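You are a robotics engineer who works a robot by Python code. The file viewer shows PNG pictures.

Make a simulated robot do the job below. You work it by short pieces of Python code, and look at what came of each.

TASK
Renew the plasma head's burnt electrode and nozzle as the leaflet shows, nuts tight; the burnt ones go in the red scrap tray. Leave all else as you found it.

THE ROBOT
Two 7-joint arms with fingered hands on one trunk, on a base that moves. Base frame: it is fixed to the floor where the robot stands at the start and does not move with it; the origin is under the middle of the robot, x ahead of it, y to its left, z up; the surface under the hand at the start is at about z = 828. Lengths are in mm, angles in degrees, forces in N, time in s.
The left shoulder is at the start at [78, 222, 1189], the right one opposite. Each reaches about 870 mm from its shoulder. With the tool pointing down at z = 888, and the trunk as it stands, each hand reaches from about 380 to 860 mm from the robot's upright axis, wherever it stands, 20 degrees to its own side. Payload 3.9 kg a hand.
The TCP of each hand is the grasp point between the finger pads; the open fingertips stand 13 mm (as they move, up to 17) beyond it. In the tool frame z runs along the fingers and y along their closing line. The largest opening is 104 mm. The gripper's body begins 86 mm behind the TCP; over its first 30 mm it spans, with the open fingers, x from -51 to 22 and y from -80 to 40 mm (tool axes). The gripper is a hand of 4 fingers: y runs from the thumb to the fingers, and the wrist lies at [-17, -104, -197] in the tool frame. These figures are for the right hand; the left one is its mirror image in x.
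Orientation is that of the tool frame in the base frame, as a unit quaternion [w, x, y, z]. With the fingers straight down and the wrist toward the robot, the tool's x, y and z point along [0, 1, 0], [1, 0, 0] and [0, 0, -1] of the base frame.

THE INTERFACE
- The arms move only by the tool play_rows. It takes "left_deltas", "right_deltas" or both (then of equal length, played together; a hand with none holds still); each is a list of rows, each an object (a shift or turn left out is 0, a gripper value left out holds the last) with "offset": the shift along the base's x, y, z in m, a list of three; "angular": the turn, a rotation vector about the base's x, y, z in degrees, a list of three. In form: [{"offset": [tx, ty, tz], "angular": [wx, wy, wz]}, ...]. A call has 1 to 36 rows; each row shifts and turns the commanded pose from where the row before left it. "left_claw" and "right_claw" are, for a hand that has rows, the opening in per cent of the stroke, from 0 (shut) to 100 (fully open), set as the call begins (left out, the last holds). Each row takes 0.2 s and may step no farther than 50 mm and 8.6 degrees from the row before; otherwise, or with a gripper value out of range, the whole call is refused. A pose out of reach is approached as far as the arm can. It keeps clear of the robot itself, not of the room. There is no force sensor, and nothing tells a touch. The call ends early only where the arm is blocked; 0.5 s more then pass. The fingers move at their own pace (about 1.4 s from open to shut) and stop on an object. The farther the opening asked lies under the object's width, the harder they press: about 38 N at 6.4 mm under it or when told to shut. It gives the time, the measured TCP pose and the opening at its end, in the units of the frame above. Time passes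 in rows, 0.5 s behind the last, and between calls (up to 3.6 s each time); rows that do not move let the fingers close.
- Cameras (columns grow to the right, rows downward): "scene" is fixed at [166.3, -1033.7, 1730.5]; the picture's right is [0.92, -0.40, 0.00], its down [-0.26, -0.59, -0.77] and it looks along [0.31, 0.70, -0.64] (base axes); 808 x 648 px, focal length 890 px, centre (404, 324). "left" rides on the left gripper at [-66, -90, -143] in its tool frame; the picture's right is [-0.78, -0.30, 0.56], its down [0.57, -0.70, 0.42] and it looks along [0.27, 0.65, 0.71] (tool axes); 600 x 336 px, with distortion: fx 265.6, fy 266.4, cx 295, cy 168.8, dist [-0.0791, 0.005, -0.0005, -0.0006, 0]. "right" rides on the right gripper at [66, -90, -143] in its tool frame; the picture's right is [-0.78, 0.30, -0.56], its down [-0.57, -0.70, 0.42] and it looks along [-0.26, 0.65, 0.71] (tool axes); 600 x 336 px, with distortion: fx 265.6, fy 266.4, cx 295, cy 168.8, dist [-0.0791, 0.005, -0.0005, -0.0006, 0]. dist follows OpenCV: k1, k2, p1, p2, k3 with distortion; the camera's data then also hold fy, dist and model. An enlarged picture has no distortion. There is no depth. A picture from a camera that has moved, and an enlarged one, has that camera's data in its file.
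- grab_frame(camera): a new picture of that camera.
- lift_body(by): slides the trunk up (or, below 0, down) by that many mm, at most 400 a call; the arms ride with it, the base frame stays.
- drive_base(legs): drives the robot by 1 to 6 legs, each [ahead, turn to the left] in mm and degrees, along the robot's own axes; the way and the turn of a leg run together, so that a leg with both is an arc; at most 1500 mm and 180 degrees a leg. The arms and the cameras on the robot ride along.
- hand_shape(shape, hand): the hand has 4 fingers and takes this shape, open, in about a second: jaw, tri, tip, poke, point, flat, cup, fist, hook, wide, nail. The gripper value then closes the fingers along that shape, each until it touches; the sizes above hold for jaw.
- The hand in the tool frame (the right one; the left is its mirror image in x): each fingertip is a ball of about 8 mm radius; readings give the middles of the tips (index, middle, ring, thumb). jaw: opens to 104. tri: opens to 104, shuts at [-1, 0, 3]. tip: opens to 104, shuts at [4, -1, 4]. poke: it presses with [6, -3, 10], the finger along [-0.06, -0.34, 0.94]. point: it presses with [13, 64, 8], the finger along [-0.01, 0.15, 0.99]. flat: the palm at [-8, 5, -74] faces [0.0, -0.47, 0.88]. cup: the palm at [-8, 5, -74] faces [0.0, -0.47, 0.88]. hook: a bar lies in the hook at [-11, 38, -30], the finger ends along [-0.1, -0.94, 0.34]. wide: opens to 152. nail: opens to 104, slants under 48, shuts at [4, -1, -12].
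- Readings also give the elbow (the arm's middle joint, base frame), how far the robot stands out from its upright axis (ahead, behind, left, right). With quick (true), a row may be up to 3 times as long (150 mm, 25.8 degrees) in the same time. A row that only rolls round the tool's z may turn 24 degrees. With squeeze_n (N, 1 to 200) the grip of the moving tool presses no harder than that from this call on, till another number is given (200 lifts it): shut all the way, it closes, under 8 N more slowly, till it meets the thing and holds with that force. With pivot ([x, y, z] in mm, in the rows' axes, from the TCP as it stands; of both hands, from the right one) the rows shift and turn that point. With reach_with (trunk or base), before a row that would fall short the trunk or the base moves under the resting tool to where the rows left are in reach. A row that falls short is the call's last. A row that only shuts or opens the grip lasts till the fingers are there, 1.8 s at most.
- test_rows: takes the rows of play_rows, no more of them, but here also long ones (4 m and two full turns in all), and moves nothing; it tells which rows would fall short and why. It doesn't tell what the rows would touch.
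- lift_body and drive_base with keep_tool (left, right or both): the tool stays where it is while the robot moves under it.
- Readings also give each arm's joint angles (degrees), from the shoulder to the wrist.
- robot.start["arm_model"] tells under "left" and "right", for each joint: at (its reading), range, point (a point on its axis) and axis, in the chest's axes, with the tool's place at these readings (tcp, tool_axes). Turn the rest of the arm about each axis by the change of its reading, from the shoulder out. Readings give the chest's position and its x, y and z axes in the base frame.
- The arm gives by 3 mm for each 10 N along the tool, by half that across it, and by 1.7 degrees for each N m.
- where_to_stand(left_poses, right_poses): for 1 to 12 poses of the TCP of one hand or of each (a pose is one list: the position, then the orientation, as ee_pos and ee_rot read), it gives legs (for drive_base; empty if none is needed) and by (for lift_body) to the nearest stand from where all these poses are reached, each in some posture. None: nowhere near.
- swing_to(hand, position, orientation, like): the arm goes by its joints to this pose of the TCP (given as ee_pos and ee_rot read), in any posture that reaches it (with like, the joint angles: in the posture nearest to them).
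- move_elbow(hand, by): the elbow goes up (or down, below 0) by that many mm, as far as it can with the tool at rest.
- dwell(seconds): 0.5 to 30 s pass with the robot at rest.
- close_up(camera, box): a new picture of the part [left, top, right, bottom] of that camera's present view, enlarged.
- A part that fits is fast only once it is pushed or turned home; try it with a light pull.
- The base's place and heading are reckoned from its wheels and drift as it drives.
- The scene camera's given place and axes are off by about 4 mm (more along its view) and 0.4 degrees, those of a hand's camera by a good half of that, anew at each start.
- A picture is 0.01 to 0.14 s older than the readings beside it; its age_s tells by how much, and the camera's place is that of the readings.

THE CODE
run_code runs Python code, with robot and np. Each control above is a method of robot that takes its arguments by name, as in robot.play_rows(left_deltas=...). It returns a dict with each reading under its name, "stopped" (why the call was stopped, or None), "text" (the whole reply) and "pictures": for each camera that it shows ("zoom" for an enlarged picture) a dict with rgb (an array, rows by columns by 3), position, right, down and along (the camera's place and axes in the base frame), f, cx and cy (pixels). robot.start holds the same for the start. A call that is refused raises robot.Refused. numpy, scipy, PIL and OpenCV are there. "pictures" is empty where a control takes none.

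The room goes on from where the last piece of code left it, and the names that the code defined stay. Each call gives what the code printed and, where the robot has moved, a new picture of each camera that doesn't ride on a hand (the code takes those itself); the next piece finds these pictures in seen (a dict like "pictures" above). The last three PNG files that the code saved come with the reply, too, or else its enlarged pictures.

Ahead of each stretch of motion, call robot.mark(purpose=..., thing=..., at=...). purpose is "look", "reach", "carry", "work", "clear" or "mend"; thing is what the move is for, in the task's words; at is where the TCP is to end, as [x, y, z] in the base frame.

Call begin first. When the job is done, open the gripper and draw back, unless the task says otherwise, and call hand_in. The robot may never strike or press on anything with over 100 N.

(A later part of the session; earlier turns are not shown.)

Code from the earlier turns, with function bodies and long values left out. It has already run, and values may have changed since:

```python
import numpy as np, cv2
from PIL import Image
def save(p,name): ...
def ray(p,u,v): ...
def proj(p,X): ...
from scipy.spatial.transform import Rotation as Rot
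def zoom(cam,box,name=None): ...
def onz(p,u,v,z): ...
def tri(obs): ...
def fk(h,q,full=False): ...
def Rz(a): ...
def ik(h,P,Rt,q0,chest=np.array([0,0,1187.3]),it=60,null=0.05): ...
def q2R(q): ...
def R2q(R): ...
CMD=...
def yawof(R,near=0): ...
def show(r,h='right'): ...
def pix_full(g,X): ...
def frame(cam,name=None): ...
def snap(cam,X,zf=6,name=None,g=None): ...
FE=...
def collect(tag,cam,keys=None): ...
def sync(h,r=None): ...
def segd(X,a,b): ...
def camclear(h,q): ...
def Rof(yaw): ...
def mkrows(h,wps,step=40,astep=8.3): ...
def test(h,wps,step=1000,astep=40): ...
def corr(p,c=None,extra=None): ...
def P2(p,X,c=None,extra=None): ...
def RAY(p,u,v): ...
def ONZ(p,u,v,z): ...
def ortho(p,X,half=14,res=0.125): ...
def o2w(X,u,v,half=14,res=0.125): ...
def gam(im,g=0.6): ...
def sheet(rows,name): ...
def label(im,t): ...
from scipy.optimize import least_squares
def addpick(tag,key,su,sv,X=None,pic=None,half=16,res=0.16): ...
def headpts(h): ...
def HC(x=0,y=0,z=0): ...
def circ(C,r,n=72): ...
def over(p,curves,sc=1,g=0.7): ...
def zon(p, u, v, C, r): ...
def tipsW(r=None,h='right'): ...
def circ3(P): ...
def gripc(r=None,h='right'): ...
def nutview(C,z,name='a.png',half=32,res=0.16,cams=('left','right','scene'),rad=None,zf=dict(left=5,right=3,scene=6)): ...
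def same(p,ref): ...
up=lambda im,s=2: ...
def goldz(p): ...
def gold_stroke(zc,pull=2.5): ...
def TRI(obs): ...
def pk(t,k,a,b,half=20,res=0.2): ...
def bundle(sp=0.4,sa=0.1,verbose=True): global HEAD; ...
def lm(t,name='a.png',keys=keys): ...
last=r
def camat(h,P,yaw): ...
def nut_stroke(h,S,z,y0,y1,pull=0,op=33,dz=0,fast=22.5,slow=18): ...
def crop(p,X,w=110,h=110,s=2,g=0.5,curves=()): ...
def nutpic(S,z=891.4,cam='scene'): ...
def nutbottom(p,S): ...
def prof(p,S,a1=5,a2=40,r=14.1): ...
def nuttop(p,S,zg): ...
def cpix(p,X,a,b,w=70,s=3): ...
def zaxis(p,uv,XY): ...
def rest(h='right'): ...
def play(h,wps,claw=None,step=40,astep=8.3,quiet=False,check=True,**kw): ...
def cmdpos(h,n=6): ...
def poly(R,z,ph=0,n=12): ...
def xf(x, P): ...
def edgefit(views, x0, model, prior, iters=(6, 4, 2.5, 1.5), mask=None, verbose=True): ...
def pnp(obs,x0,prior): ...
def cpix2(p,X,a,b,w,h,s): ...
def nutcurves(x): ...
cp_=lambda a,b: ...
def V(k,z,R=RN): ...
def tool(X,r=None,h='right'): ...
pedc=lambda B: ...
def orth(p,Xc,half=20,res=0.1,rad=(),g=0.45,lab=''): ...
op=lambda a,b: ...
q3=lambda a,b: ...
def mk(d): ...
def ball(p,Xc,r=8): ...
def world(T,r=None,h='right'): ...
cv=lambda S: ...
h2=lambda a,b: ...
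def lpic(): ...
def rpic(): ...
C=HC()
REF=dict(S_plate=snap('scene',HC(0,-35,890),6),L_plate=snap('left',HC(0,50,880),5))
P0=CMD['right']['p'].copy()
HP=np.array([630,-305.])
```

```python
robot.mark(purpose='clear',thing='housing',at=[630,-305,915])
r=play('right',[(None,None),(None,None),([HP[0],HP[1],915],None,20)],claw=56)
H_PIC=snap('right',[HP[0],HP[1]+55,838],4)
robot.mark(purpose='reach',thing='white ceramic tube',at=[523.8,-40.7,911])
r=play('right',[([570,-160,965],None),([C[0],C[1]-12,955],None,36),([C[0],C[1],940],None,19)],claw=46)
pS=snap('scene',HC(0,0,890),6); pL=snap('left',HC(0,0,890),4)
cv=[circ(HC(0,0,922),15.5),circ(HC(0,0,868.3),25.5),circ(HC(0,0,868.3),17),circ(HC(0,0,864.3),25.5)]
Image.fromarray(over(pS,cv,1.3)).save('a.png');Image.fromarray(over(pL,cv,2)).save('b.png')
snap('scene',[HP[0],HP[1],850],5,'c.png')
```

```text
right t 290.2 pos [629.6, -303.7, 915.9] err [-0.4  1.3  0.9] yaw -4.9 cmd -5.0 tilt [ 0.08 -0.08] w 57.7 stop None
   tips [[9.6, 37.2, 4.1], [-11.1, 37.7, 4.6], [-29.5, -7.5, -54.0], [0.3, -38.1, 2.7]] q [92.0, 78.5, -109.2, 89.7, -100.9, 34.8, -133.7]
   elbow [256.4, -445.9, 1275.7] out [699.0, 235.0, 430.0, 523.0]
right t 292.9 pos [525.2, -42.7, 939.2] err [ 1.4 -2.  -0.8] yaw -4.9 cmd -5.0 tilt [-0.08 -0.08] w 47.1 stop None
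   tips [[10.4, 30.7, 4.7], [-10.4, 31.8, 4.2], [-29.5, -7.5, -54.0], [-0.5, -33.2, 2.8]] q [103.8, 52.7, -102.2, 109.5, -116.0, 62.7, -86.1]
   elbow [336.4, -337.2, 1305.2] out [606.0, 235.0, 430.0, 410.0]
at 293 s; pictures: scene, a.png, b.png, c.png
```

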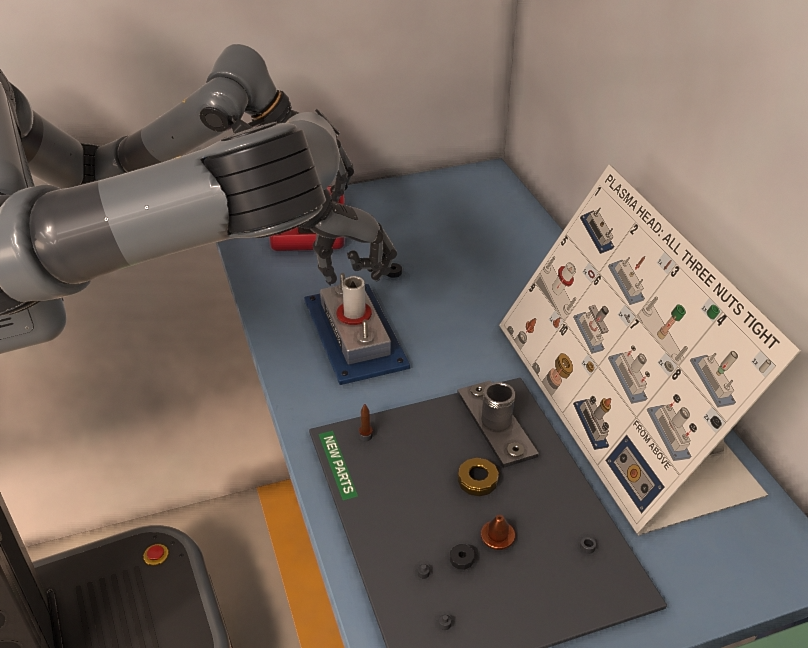

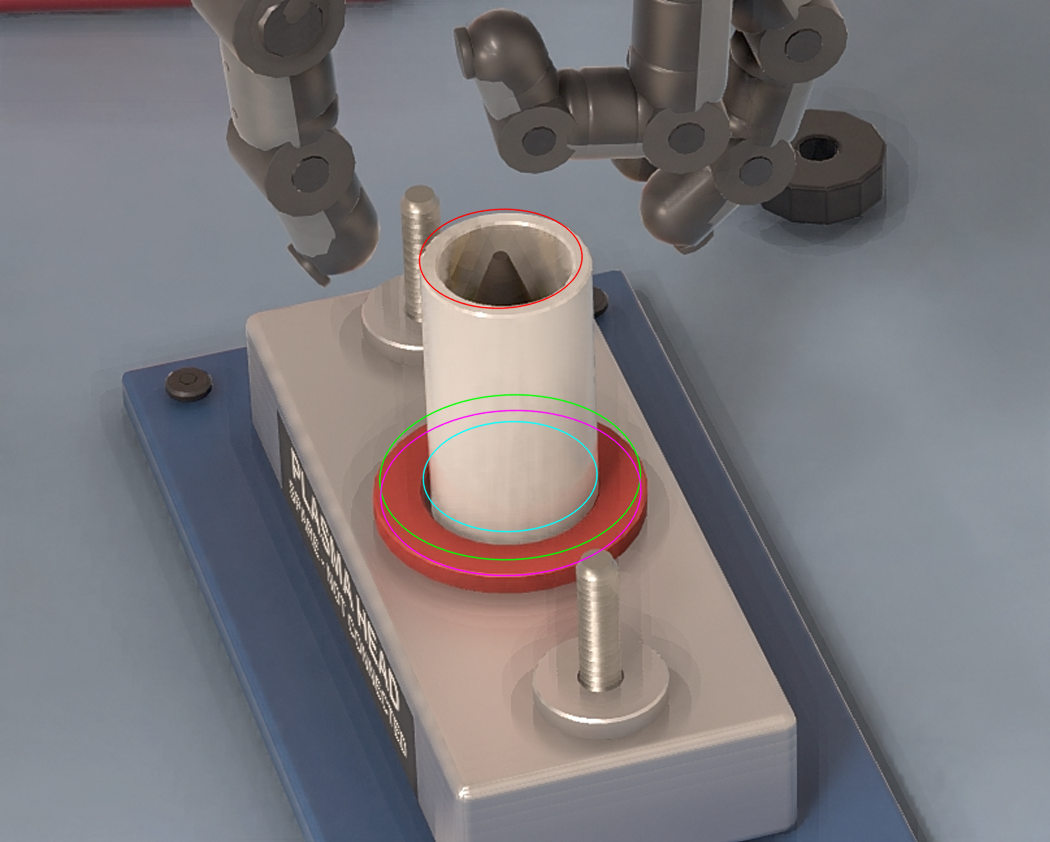

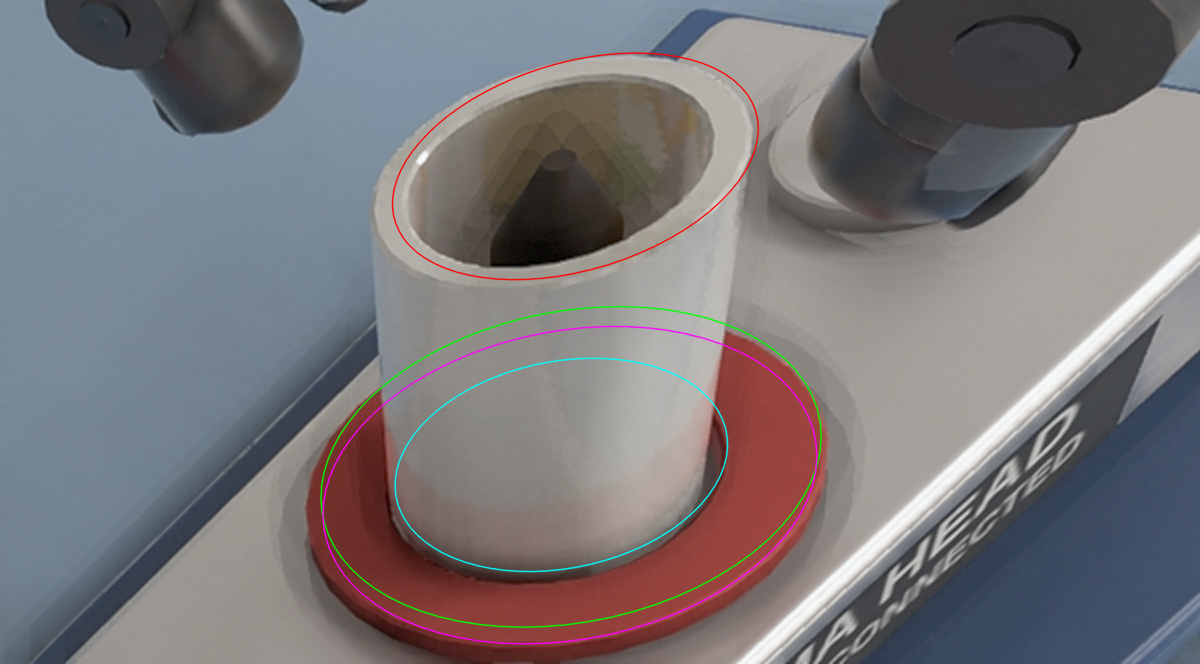

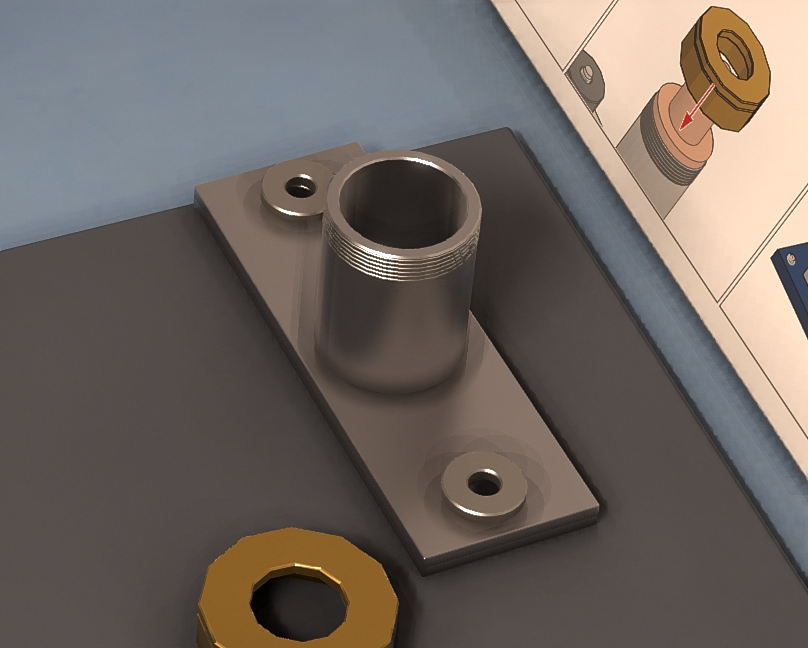

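```python
r=play('right',[([C[0]+0.6,C[1],911],None,14)])
r=play('right',[(None,None),(None,None),(None,None)],claw=0,squeeze_n=20)
gripc(); T_GRIP=dict(cmd=CMD['right']['p'].copy(),r=last)
TP=np.array([540,-268.])
robot.mark(purpose='carry',thing='white ceramic tube',at=[540,-268,878])
P0=CMD['right']['p'].copy()
r=play('right',[(P0+[0,0,12],None,3),(P0+[0,0,66],None,6)])
gripc()
REF['S_tube']=snap('scene',HC(0,0,915),6,'a.png'); snap('left',HC(0,0,900),3,'b.png')
```

```text
right t 293.8 pos [523.6, -41.0, 912.0] err [-0.8 -0.3  1. ] yaw -4.9 cmd -5.0 tilt [-0.08 -0.08] w 47.1 stop None
   tips [[10.4, 30.7, 4.7], [-10.4, 31.8, 4.2], [-29.5, -7.5, -54.0], [-0.5, -33.2, 2.8]] q [101.1, 50.3, -103.3, 108.2, -119.6, 61.7, -83.5]
   elbow [347.5, -332.9, 1288.2] out [606.0, 235.0, 430.0, 404.0]
right t 295.8 pos [523.3, -40.8, 912.0] err [-1.1 -0.1  1. ] yaw -4.9 cmd -5.0 tilt [-0.08  0.08] w 22.9 stop None
   tips [[9.1, 19.1, 3.7], [-10.8, 16.9, 4.2], [-30.0, -7.7, -60.6], [0.5, -23.1, 3.5]] q [101.1, 50.3, -103.3, 108.2, -119.6, 61.7, -83.5]
   elbow [347.5, -332.9, 1288.2] out [606.0, 235.0, 430.0, 404.0]
grip centre tool [ 1.3 -1.3] R-8 13.8 world [522.1 -39.4] z [908.3 907.8 908.5]
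right t 298.7 pos [524.6, -41.0, 976.6] err [ 0.2 -0.3 -0.4] yaw -4.9 cmd -5.0 tilt [0. 0.] w 22.9 stop None
   tips [[9.1, 19.1, 3.7], [-10.8, 16.9, 4.2], [-30.1, -4.0, -64.8], [0.5, -23.1, 3.5]] q [106.3, 55.4, -99.8, 110.2, -111.6, 64.7, -89.9]
   elbow [326.0, -346.9, 1317.0] out [606.0, 235.0, 430.0, 418.0]
grip centre tool [ 1.3 -1.3] R-8 13.8 world [523.4 -39.6] z [972.9 972.4 973.1]
at 299 s; pictures: scene, a.png, b.png
```

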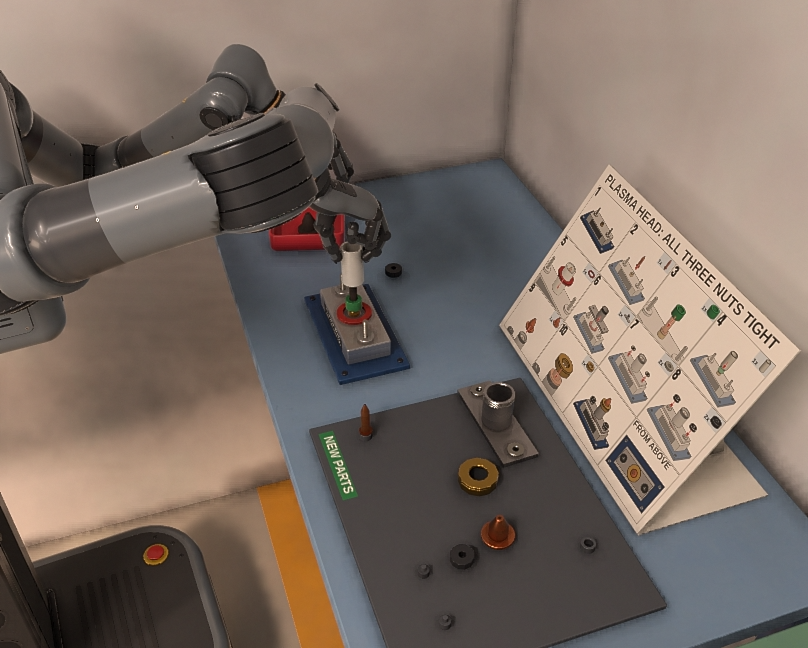

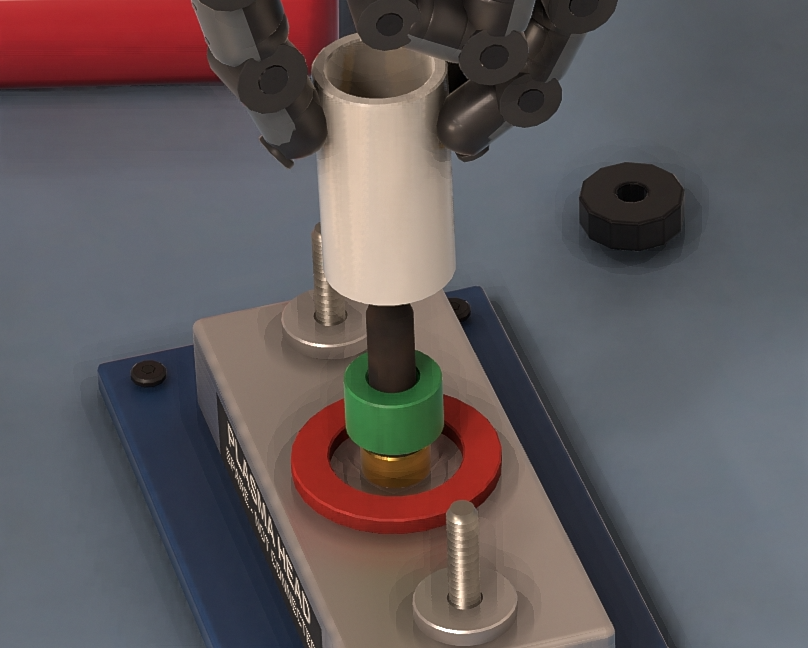

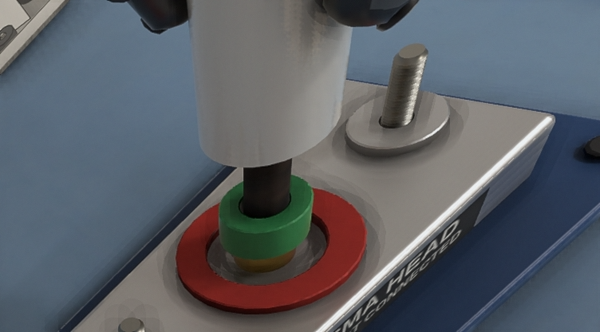

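```python
r=play('right',[(P0+[0,0,80],None,8),([532,-150,975],None,37),([TP[0],TP[1]+6,910],None,33),([TP[0],TP[1],886],None,12),([TP[0],TP[1],877.5],None,3)])
snap('scene',[TP[0],TP[1],850],6,'c.png')
robot.mark(purpose='clear',thing='white ceramic tube',at=[540,-268,915])
r=play('right',[(None,None),(None,None),([TP[0],TP[1],915],None,19)],claw=45)
T_PIC=snap('right',[TP[0],TP[1],870],3)
robot.mark(purpose='reach',thing='green ring',at=[523.8,-40.7,886])
r=play('right',[([532,-150,950],None),([C[0],C[1]-12,950],None,34),([C[0],C[1],935],None,19)],claw=37)
pS=snap('scene',HC(0,0,890),6); pL=snap('left',HC(0,0,890),4)
cv=[circ(HC(0,0,889),12.5),circ(HC(0,0,873.5),12.5),circ(HC(0,0,921),1.5),circ(HC(0,0,908),5.5),circ(HC(0,0,861.5),8.5),circ(HC(0,0,865.5),17.5)]
Image.fromarray(over(pS,cv,1.3)).save('a.png');Image.fromarray(over(pL,cv,2)).save('b.png')
snap('scene',[TP[0],TP[1],850],6,'c.png')
```

```text
right t 302.1 pos [541.1, -267.0, 879.7] err [1.1 1.  2.2] yaw -4.9 cmd -5.0 tilt [0. 0.] w 22.2 stop None
   tips [[9.1, 19.1, 3.7], [-10.8, 16.9, 4.2], [-30.1, -4.0, -64.8], [0.8, -21.9, 2.7]] q [92.4, 84.0, -111.8, 110.7, -123.6, 39.1, -108.1]
   elbow [228.0, -461.4, 1278.8] out [606.0, 235.0, 430.0, 541.0]
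right t 304.4 pos [538.4, -265.9, 916.7] err [-1.6  2.1  1.7] yaw -4.9 cmd -5.0 tilt [ 0.08 -0.08] w 47.0 stop None
   tips [[9.8, 31.4, 3.4], [-11.4, 31.0, 3.8], [-30.0, -6.9, -54.4], [0.7, -33.1, 3.6]] q [96.0, 88.1, -110.6, 113.2, -117.8, 42.0, -113.8]
   elbow [210.2, -469.8, 1289.1] out [606.0, 235.0, 430.0, 547.0]
right t 306.7 pos [523.1, -40.2, 936.2] err [-0.7  0.5  1.2] yaw -4.9 cmd -5.0 tilt [-0.08 -0.08] w 40.2 stop None
   tips [[9.0, 27.2, 3.5], [-10.6, 27.3, 4.1], [-30.0, -6.9, -54.4], [0.0, -27.8, 1.8]] q [101.9, 52.3, -100.8, 109.4, -117.3, 63.6, -85.9]
   elbow [339.0, -341.5, 1298.1] out [606.0, 235.0, 430.0, 411.0]
at 307 s; pictures: scene, a.png, b.png, c.png
```

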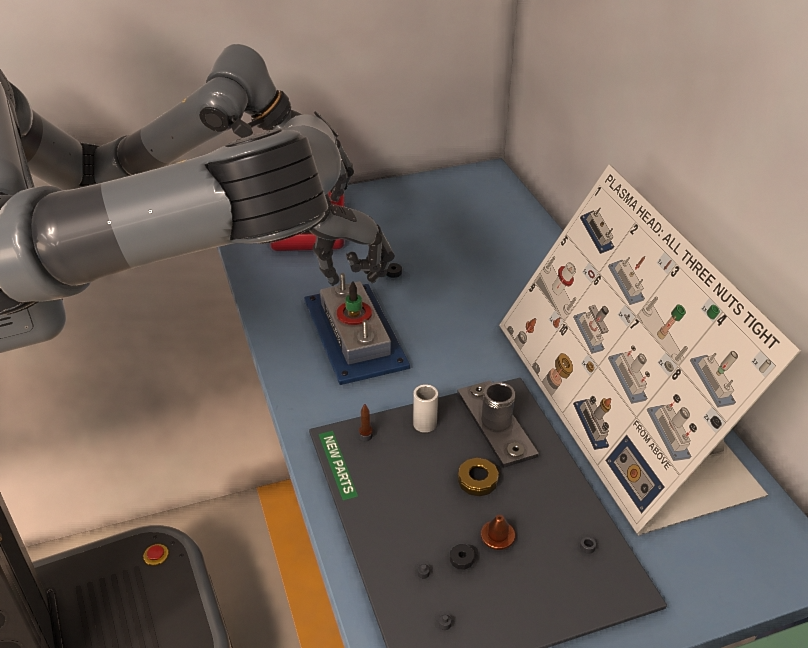

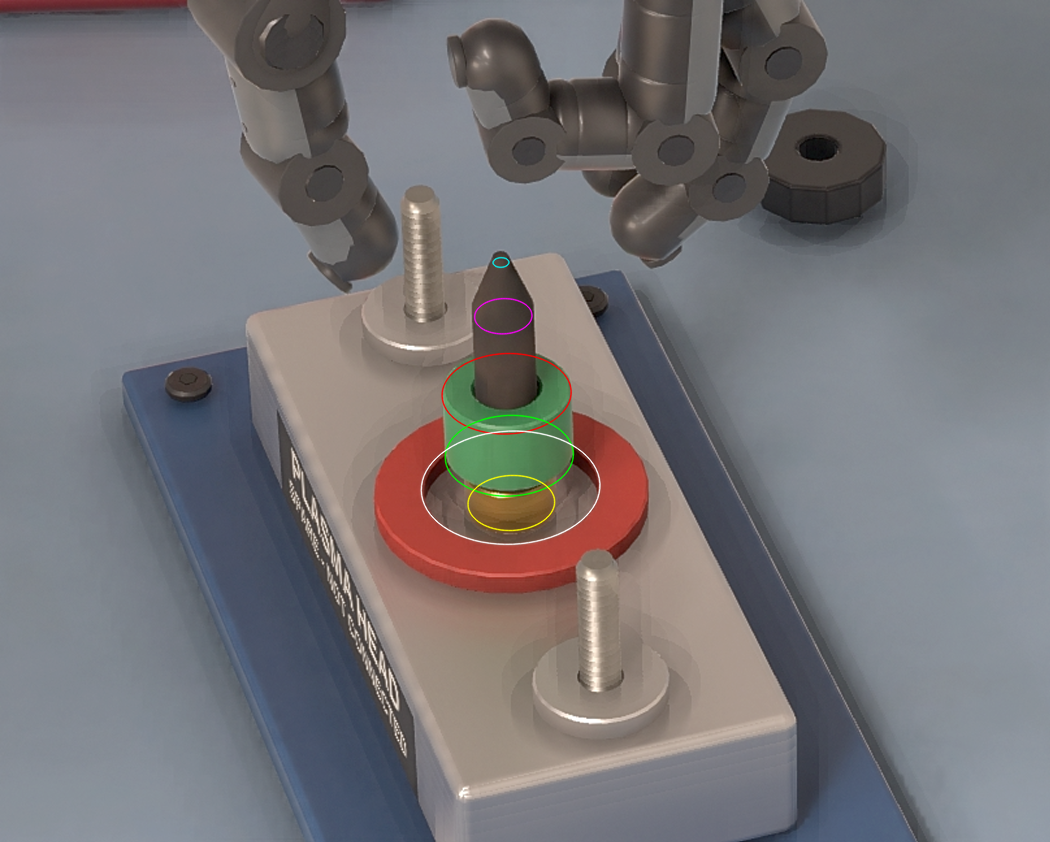

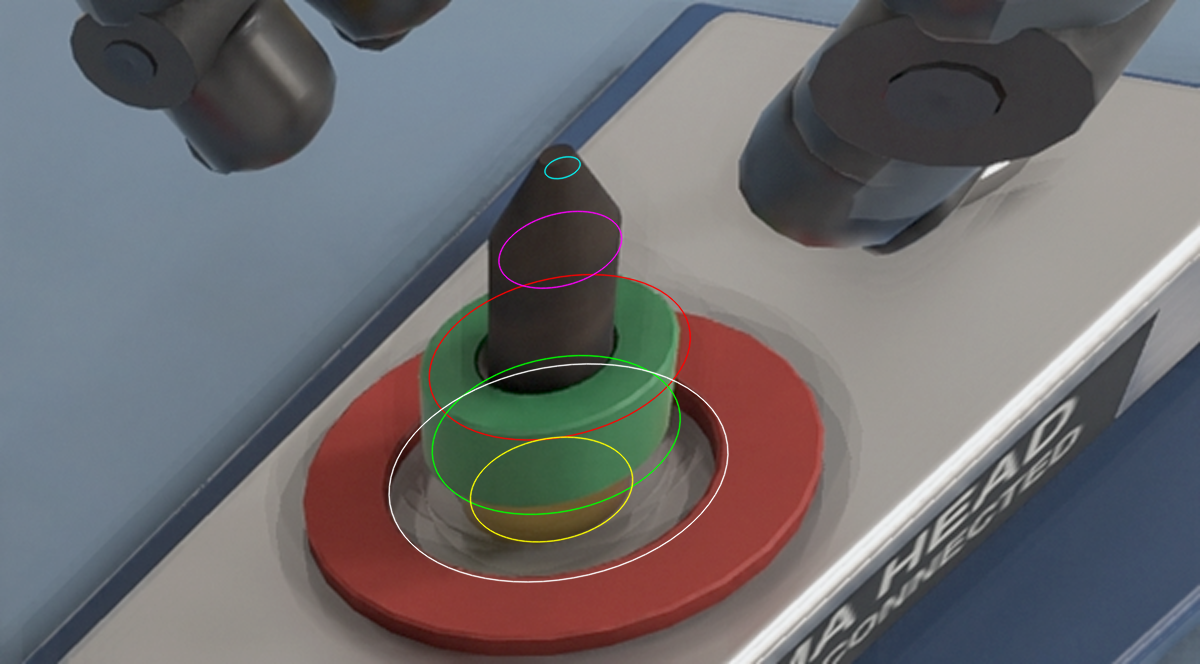

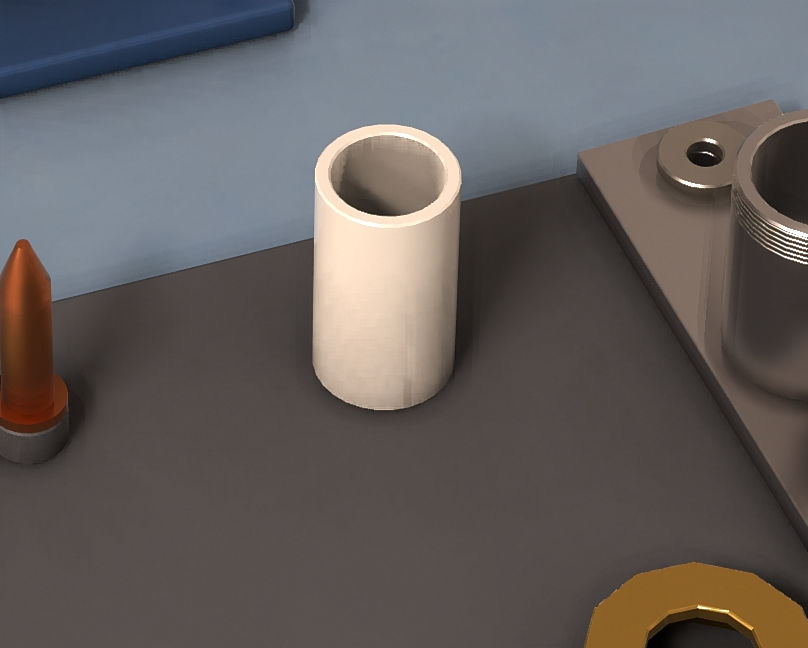

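```python
REF['S_ring']=pS; REF['L_ring']=pL
r=play('right',[([C[0]+0.3,C[1],887.6],None,16)])
r=play('right',[(None,None),(None,None),(None,None)],claw=0,squeeze_n=15)
gripc(); G_GRIP=dict(cmd=CMD['right']['p'].copy(),r=last)
snap('scene',HC(0,0,890),6,'c.png')
GP=np.array([490,-335.])
robot.mark(purpose='carry',thing='green ring',at=[490,-335,841])
P0=CMD['right']['p'].copy()
r=play('right',[(P0+[0,0,18],None,3)])
gripc()
snap('scene',HC(0,0,890),6,'a.png'); snap('left',HC(0,0,900),4,'b.png')
```

```text
right t 307.7 pos [525.4, -39.0, 887.9] err [1.3 1.7 0.3] yaw -4.9 cmd -5.0 tilt [-0.08 -0.08] w 40.2 stop None
   tips [[9.0, 27.2, 3.5], [-10.6, 27.3, 4.1], [-30.0, -6.9, -54.4], [0.0, -27.8, 1.8]] q [97.4, 48.2, -102.8, 106.8, -123.2, 61.8, -81.9]
   elbow [349.9, -326.2, 1269.0] out [606.0, 235.0, 430.0, 399.0]
right t 309.6 pos [524.9, -39.0, 888.2] err [0.8 1.7 0.6] yaw -4.9 cmd -5.0 tilt [-0.08  0.08] w 16.7 stop None
   tips [[8.5, 14.3, 3.5], [-10.7, 14.8, 3.7], [-30.3, -6.9, -58.3], [0.1, -18.8, 1.5]] q [97.4, 48.3, -102.8, 106.9, -123.3, 61.8, -81.9]
   elbow [349.9, -326.2, 1269.0] out [606.0, 235.0, 430.0, 400.0]
grip centre tool [-1.5 -0.8] R-8 10.1 world [524.  -40.4] z [884.7 884.5 886.7]
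right t 311.1 pos [524.1, -40.5, 905.6] err [0.  0.2 0. ] yaw -4.9 cmd -5.0 tilt [0. 0.] w 16.3 stop None
   tips [[7.9, 12.8, 3.7], [-10.7, 14.8, 3.7], [-30.1, -4.6, -63.8], [0.1, -18.8, 1.5]] q [98.9, 49.9, -102.1, 108.1, -121.4, 62.5, -83.2]
   elbow [346.6, -333.6, 1281.7] out [606.0, 235.0, 430.0, 405.0]
grip centre tool [-3.  -1.3] R-8 9.8 world [522.6 -43.4] z [901.9 901.9 904.1]
at 311 s; pictures: scene, c.png, a.png, b.png
```

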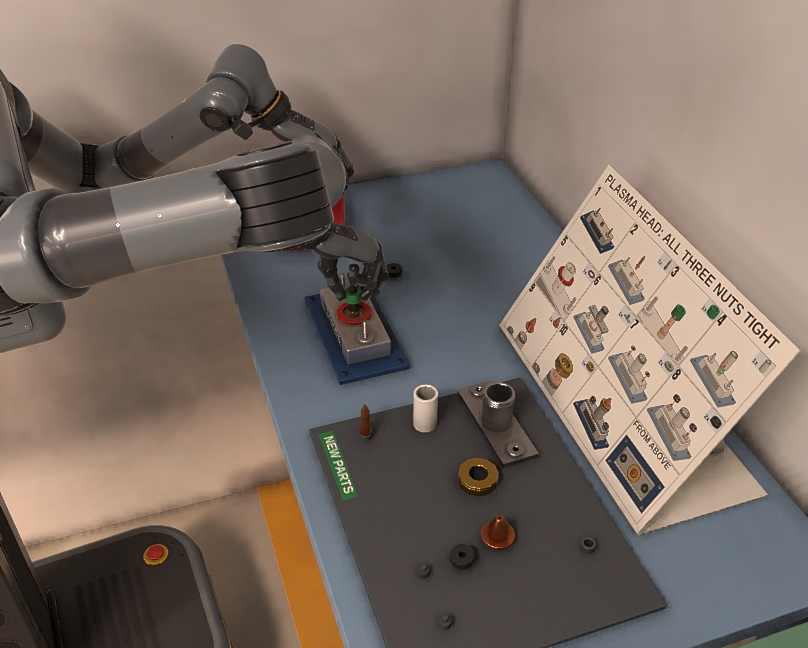

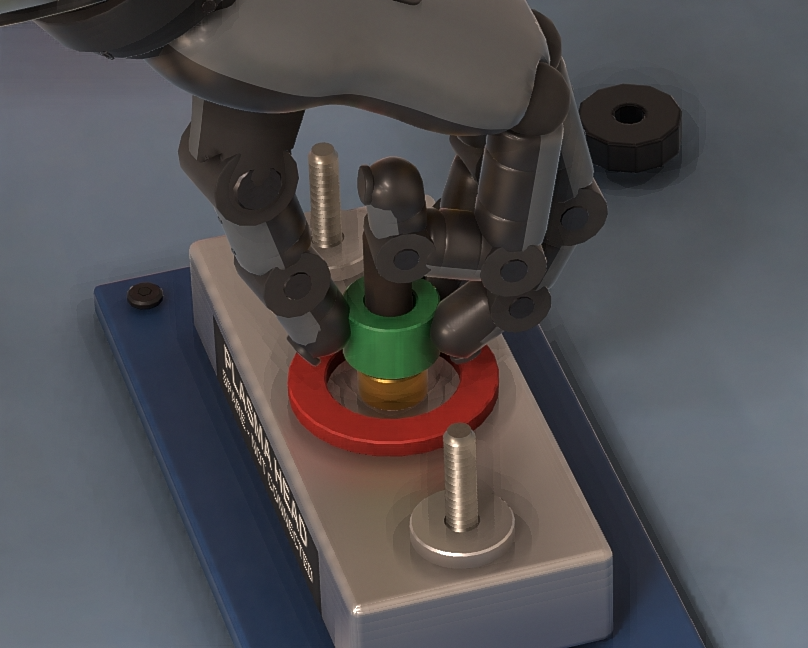

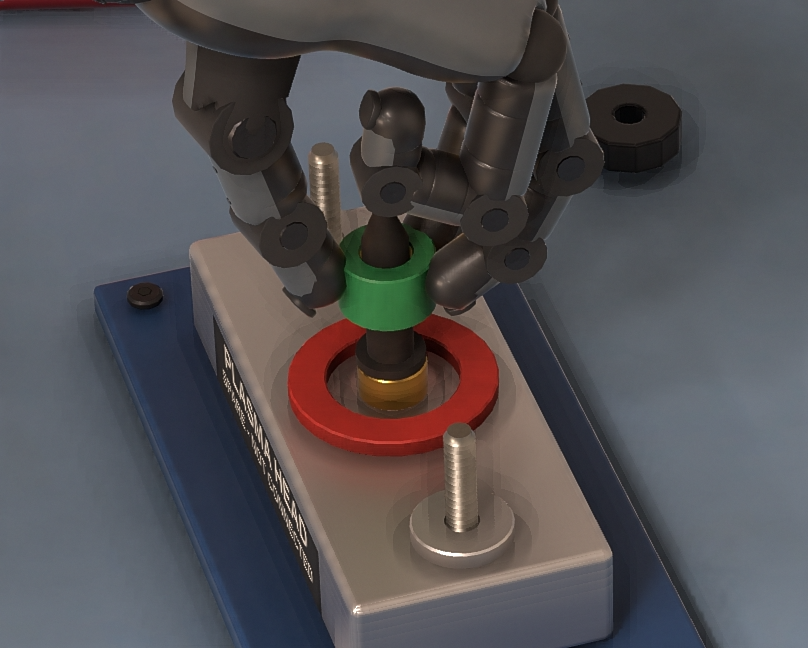

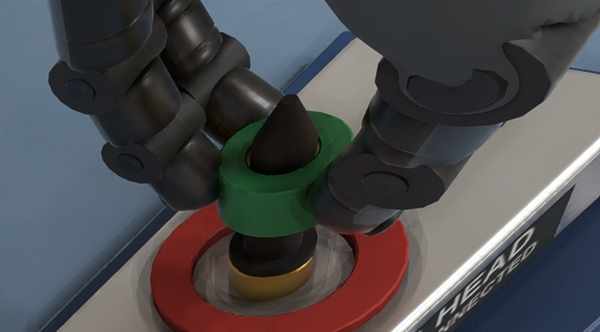

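```python
r=play('right',[(P0+[0,0,38],None,5),(P0+[0,0,62],None,12),([505,-200,945],None,40),([GP[0]+2,GP[1]+10,915],None,34),([GP[0],GP[1],870],None,24),([GP[0],GP[1],848],None,11),([GP[0],GP[1],840.6],None,3.7)])
gripc()
pS=snap('scene',[GP[0],GP[1],840],6); Image.fromarray(over(pS,[circ([*GP,828],12.5),circ([*GP,843],12.5)],1)).save('a.png')
```

```text
right t 315.7 pos [490.5, -335.3, 841.7] err [ 0.5 -0.3  1.1] yaw -4.8 cmd -5.0 tilt [0. 0.] w 16.1 stop None
   tips [[7.9, 12.8, 3.7], [-10.7, 14.8, 3.7], [-30.1, -4.6, -63.8], [0.1, -18.8, 1.5]] q [89.3, 94.7, -118.2, 114.4, -131.6, 30.5, -108.9]
   elbow [178.8, -486.8, 1275.6] out [606.0, 235.0, 430.0, 561.0]
grip centre tool [-3.  -1.3] R-8 9.8 world [ 489.  -338.2] z [838.  838.  840.2]
at 316 s; pictures: scene, a.png
```

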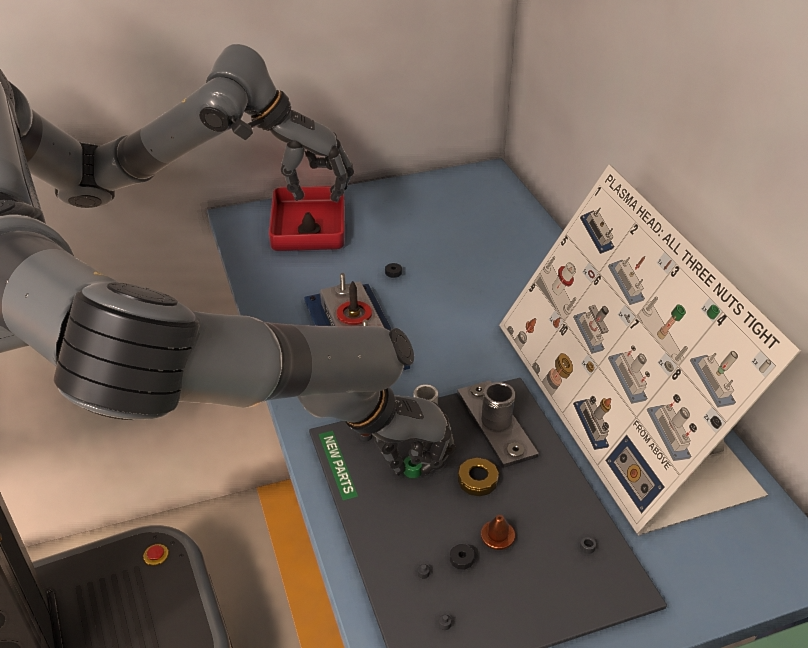

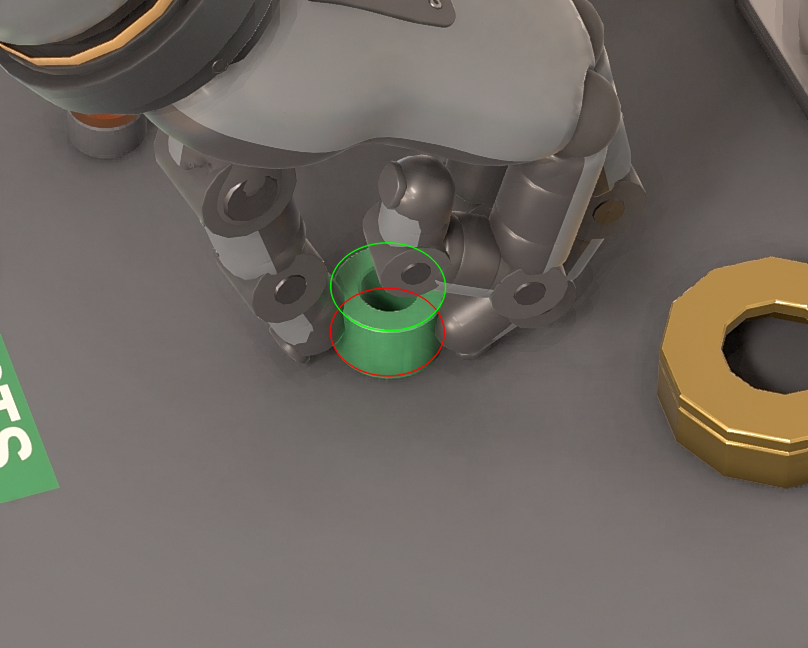

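```python
EL=FE['el'].copy()
robot.mark(purpose='clear',thing='green ring',at=[488,-330,880])
r=play('right',[(None,None),(None,None),([GP[0],GP[1],866],None,13)],claw=36)
G_PIC=snap('right',[GP[0],GP[1],840],5)
robot.mark(purpose='reach',thing='new electrode',at=[455.7,-255.8,882])
r=play('right',[([480,-315,915],-8,28),([EL[0],EL[1],918],-12,33)],claw=27)
pR=snap('right',EL+[0,0,-20],3); pS=snap('scene',EL+[0,0,-20],6)
def elcurves(tip): 
    return [circ([tip[0],tip[1],tip[2]],1.5),circ([tip[0],tip[1],tip[2]-11.7],5.9),circ([tip[0],tip[1],tip[2]-48.2],8.5),circ([tip[0],tip[1],tip[2]-51.5],8.5)]
sheet([[crop(pS,EL+[0,0,-25],130,150,2,curves=elcurves(EL)),crop(pR,EL+[0,0,-20],150,150,2,curves=elcurves(EL))]],'a.png')
robot.mark(purpose='reach',thing='burnt electrode',at=[523.8,-40.7,909])
r=play('left',[([526,0,960],-25,40),([C[0],C[1],945],-25,22)],claw=27)
pL=snap('left',HC(0,0,905),3); pS=snap('scene',HC(0,0,905),6); E0=HC(0,0,922.7)
sheet([[crop(pS,HC(0,0,900),130,150,2,curves=elcurves(E0)),crop(pL,HC(0,0,905),150,150,2,curves=elcurves(E0))]],'b.png')
```

```text
right t 318.0 pos [490.8, -334.9, 869.6] err [0.8 0.1 3.6] yaw -4.9 cmd -5.0 tilt [0. 0.] w 37.4 stop None
   tips [[9.5, 25.9, 4.2], [-11.4, 26.7, 4.2], [-30.4, -7.0, -54.3], [0.0, -27.9, 2.9]] q [92.4, 98.3, -118.0, 116.1, -125.4, 32.1, -115.7]
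   elbow [161.8, -489.0, 1276.3] out [606.0, 235.0, 430.0, 564.0]
right t 319.4 pos [457.7, -258.3, 920.2] err [ 2.  -2.5  2.2] yaw -12.0 cmd -12.0 tilt [0.5  0.11] w 25.6 stop None
   tips [[8.9, 23.1, 4.5], [-11.3, 20.5, 4.4], [-30.4, -7.0, -54.3], [0.9, -23.5, 3.1]] q [99.4, 96.9, -113.2, 131.5, -128.1, 52.8, -97.1]
   elbow [171.1, -481.9, 1292.1] out [606.0, 235.0, 430.0, 562.0]
left t 321.2 pos [522.6, -42.5, 945.8] err [-1.2 -1.8  0.8] yaw -24.6 cmd -25.0 tilt [0.1  0.06] w 27.2 stop None
   tips [[-8.2, 22.2, 4.9], [10.2, 22.6, 4.6], [29.9, -7.6, -53.5], [-0.4, -22.6, 3.3]] q [33.8, 15.6, -43.8, 114.5, 15.9, -92.1, 37.1]
   elbow [259.7, 263.0, 965.5] out [586.0, 235.0, 333.0, 561.0]
at 321 s; pictures: scene, a.png, b.png
```

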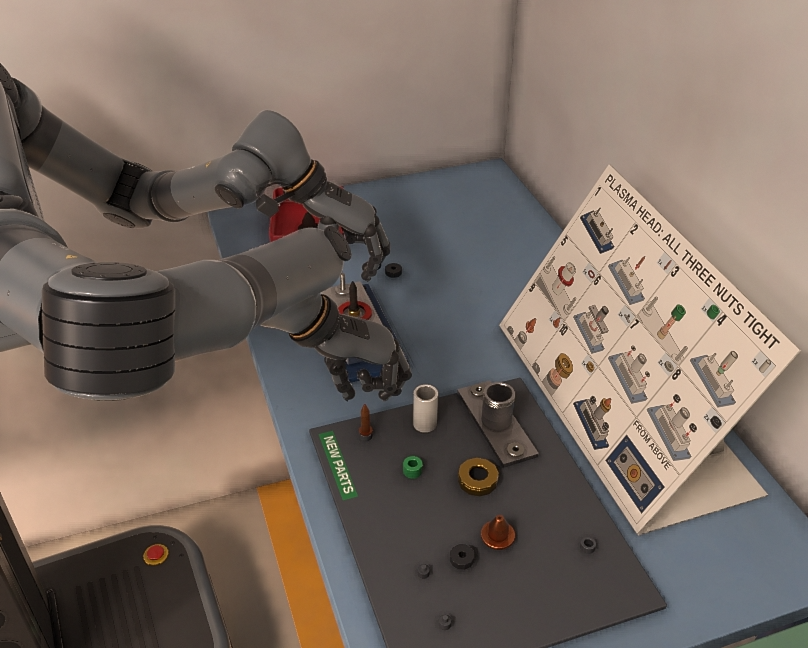

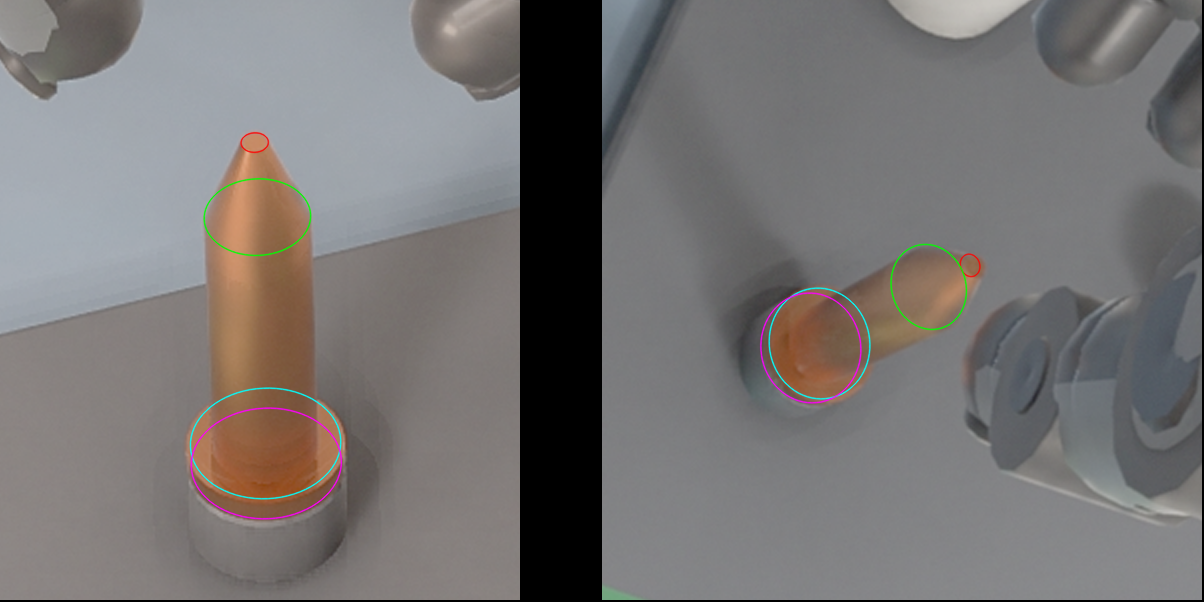

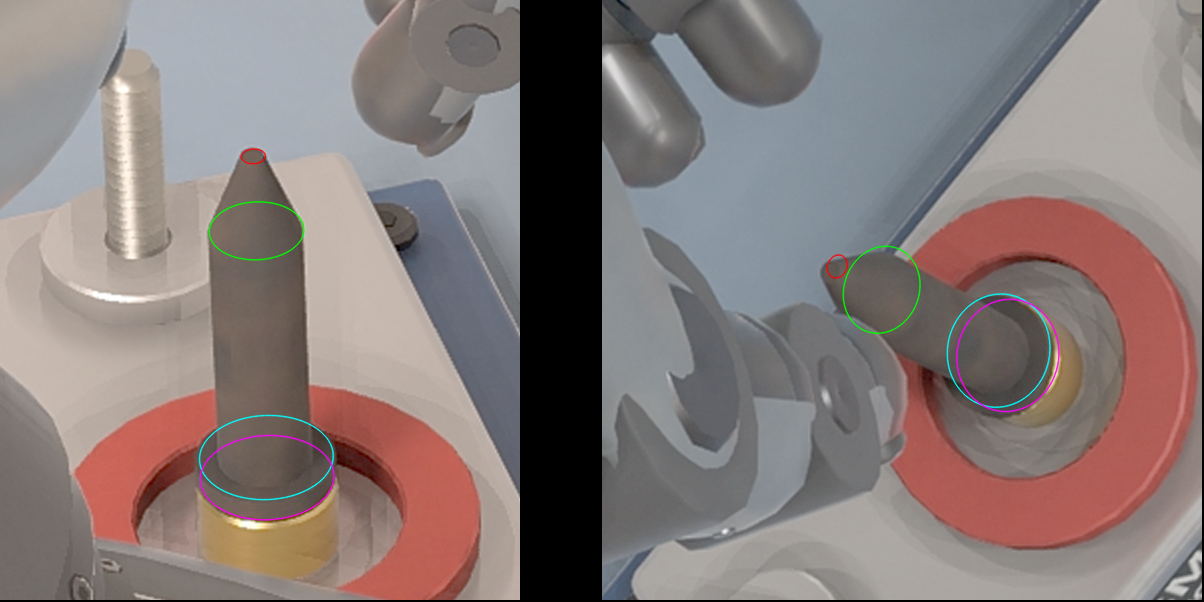

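```python
REF['S_el']=pS
r=play('left',[([C[0]+0.5,C[1]+0.5,904],None,14)])
r=play('left',[(None,None),(None,None),(None,None)],claw=0,squeeze_n=200)
gripc(h='left')
pL0=snap('left',HC(0,0,895),4)
robot.mark(purpose='carry',thing='burnt electrode',at=[562,292,868])
P0=CMD['left']['p'].copy()
r=play('left',[(P0+[0,0,16],None,2.7)])
gripc(h='left')
pL=snap('left',HC(0,0,900),4); pS=snap('scene',HC(0,0,895),6)
sheet([[crop(pS,HC(0,0,895),130,150,2),crop(pL0,HC(0,0,895),150,150,2),crop(pL,HC(0,0,900),150,150,2)]],'b.png')
```

```text
left t 322.3 pos [523.8, -40.0, 904.2] err [-0.5  0.2  0.2] yaw -24.6 cmd -25.0 tilt [0.1  0.06] w 27.2 stop None
   tips [[-8.2, 22.2, 4.9], [10.2, 22.6, 4.6], [29.9, -7.6, -53.5], [-0.4, -22.6, 3.3]] q [30.1, 16.8, -46.2, 112.1, 13.4, -86.1, 37.0]
   elbow [247.3, 270.2, 954.1] out [587.0, 235.0, 338.0, 562.0]
left t 324.2 pos [523.3, -40.6, 904.6] err [-1.  -0.4  0.6] yaw -24.7 cmd -25.0 tilt [ 0.22 -0.13] w 1.8 stop None
   tips [[-8.3, 11.5, 3.7], [11.4, 1.1, 0.2], [29.9, -6.8, -57.8], [0.4, -5.8, 2.2]] q [30.0, 16.8, -46.2, 112.1, 13.3, -86.0, 37.1]
   elbow [247.3, 270.2, 954.1] out [575.0, 235.0, 338.0, 562.0]
grip centre tool [1.1 5.4] R-8 3.2 world [528.6 -41.9] z [901.  904.4 902.4]
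left t 325.7 pos [524.4, -41.7, 920.3] err [ 0.1 -1.5  0.3] yaw -24.6 cmd -25.0 tilt [0.1  0.06] w 0.0 stop None
   tips [[-7.7, 12.3, 4.1], [11.4, 1.1, 0.2], [30.1, -5.2, -64.5], [0.2, -6.0, 0.7]] q [31.5, 16.3, -45.1, 113.0, 14.3, -88.4, 36.9]
   elbow [248.5, 268.6, 956.7] out [577.0, 235.0, 335.0, 562.0]
grip centre tool [1.  5.2] R-8 3.2 world [529.5 -43. ] z [916.2 920.1 919.6]
at 326 s; pictures: scene, b.png
```

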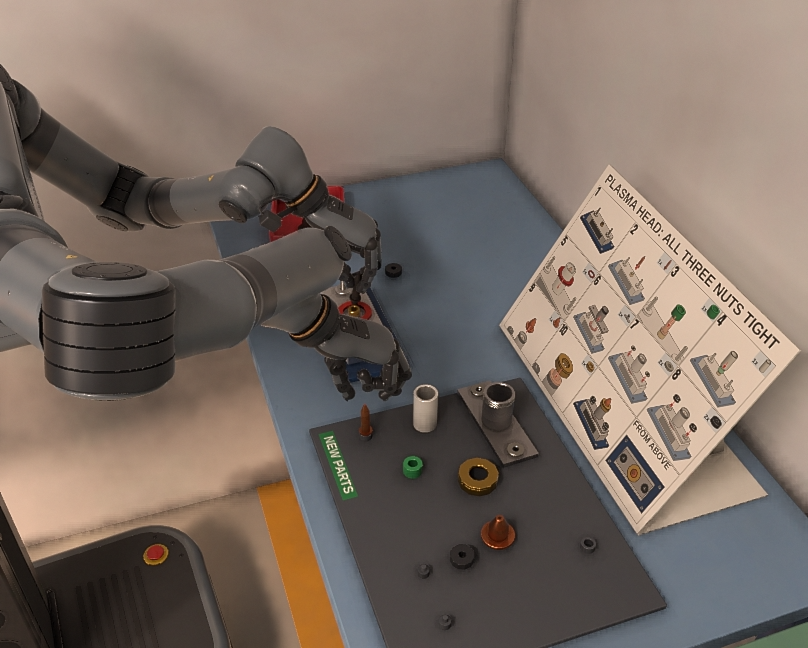

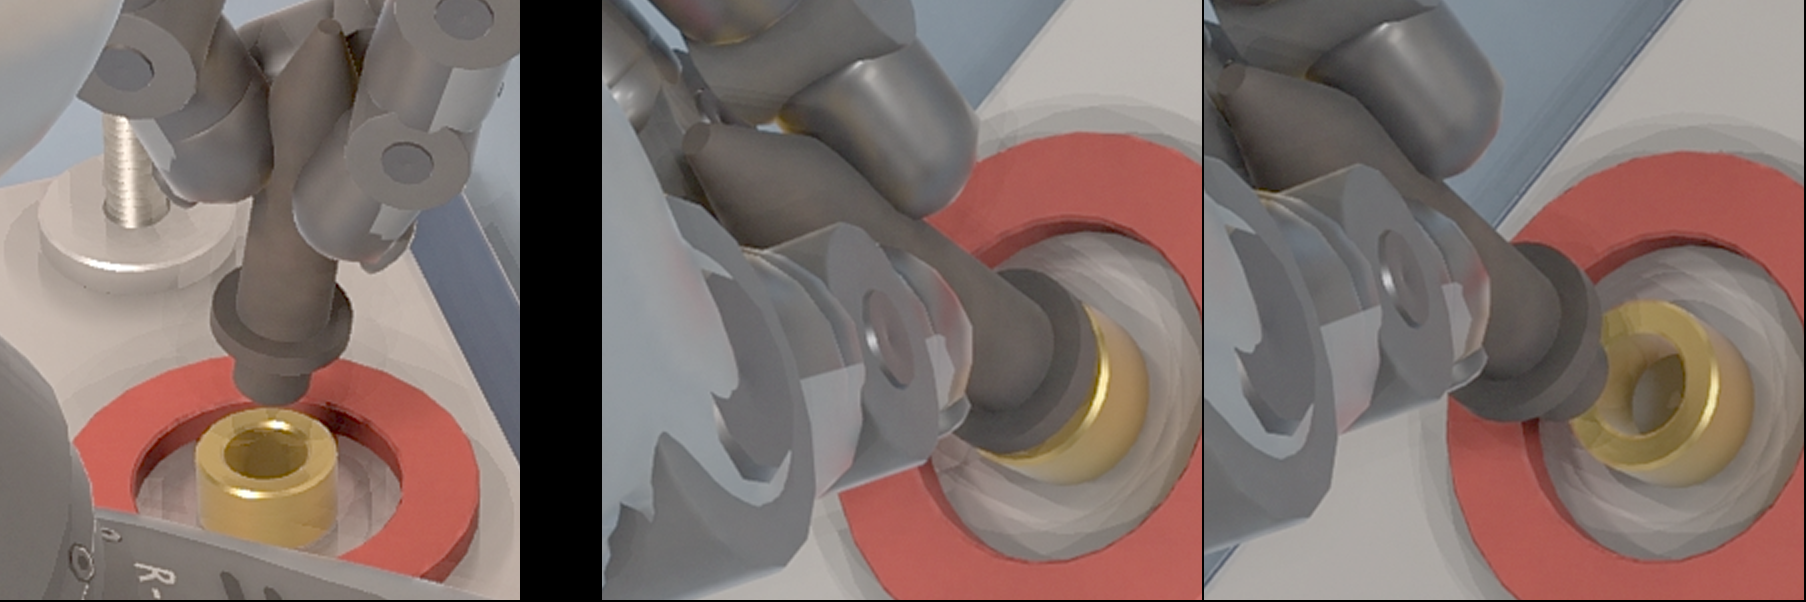

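```python
ch=np.array(last['chest position'])
qa,e,el=ik('left',P0+[0,8,50],Rof(-25),last['left_joint angles'],ch,null=0); print(qa.round(1),e,el.round())
def ik_j2(h,P,R,q0,j2):
    f=lambda q:np.r_[(fk(h,q)[0]+ch-P),np.degrees(Rot.from_matrix(fk(h,q)[1]@R.T).as_rotvec())*3,(q[1]-j2)*0.3]
    s=least_squares(f,np.array(q0,float)); return s.x
for yw in (0,15):
    qb=ik_j2('left',np.array([560,285,930.]),Rof(yw),[7.1,16.7,-8.4,119.2,7.6,-87.1,19.0],15); print(yw,qb.round(1))
    for s in np.linspace(0,1,6):
        P,Rt,pts,_=fk('left',qa+(qb-qa)*s,True); print('  ',(P+ch).round(),np.degrees(Rt[:2,2]).round(1),'elbow',(pts[3]+ch).round(),'wrist',(pts[5]+ch).round())
```

```text
[ 33.8  16.4 -41.8 115.8  17.6 -93.2  35.6] 3.118430187184693e-14 [261. 266. 966.]
0 [ 13.7  15.    0.7 117.8  12.  -93.5   9.7]
   [524. -32. 954.] [0. 0.] elbow [261. 266. 966.] wrist [ 437.   27. 1150.]
   [549.  18. 960.] [ 0.5 -1.6] elbow [245. 271. 956.] wrist [ 456.   76. 1154.]
   [567.  76. 960.] [ 1.  -2.3] elbow [229. 277. 946.] wrist [ 468.  129. 1153.]
   [576. 142. 954.] [ 1.1 -2.2] elbow [211. 282. 938.] wrist [ 473.  185. 1147.]
   [574. 212. 944.] [ 0.9 -1.4] elbow [192. 288. 930.] wrist [ 469.  244. 1138.]
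   [560. 285. 930.] [0. 0.] elbow [172. 293. 923.] wrist [ 456.  302. 1126.]
15 [ 13.9  15.   -3.9 117.1   1.5 -95.2  25.1]
   [524. -32. 954.] [0. 0.] elbow [261. 266. 966.] wrist [ 437.   27. 1150.]
   [550.  18. 960.] [ 0.9 -1.7] elbow [245. 271. 956.] wrist [ 453.   71. 1153.]
   [568.  77. 959.] [ 1.5 -2.4] elbow [229. 276. 946.] wrist [ 463.  120. 1151.]
   [577. 143. 953.] [ 1.7 -2.2] elbow [211. 281. 937.] wrist [ 468.  170. 1146.]
   [575. 213. 943.] [ 1.2 -1.4] elbow [193. 286. 930.] wrist [ 465.  222. 1137.]
   [560. 285. 930.] [-0.  0.] elbow [173. 290. 923.] wrist [ 455.  274. 1126.]
at 326 s; pictures: none, as the robot has not moved
```

```python
r=play('left',[(P0+[0,8,50],None,18)])
r=robot.swing_to(hand='left',position=[560.,285.,930.],orientation=R2q(Rof(15)),like=[float(v) for v in qb]); last=r
CMD['left']=dict(p=np.array([560.,285,930]),yaw=15.,R=Rof(15)); show(r,'left'); print(r['left_elbow'],r['stands out'],cmdpos('left'))
frame('left','a.png')
```

```text
left t 326.5 pos [525.1, -32.7, 956.7] err [ 0.8 -0.5  2.7] yaw -24.7 cmd -25.0 tilt [0.1  0.06] w 0.0 stop None
   tips [[-7.7, 12.3, 4.1], [11.9, 0.5, 1.0], [30.1, -5.2, -64.5], [0.2, -6.0, 0.7]] q [33.9, 16.2, -41.8, 115.7, 17.2, -93.3, 35.8]
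   elbow [260.1, 264.1, 966.0] out [578.0, 235.0, 336.0, 561.0]
left t 328.2 pos [560.6, 284.0, 930.1] err [ 0.6 -1.   0.1] yaw 15.0 cmd 15.0 tilt [ 0.2 -0.3] w 0.1 stop None
   tips [[-7.7, 12.3, 4.1], [10.8, 0.4, 2.3], [30.1, -5.2, -64.5], [0.9, -3.8, 0.4]] q [14.0, 14.3, -3.4, 117.1, 1.4, -95.2, 24.5]
[173.6, 288.2, 918.6] [603.0, 235.0, 349.0, 562.0] [559.81295097 284.90107471 929.65833333]
at 328 s; pictures: scene, a.png
```

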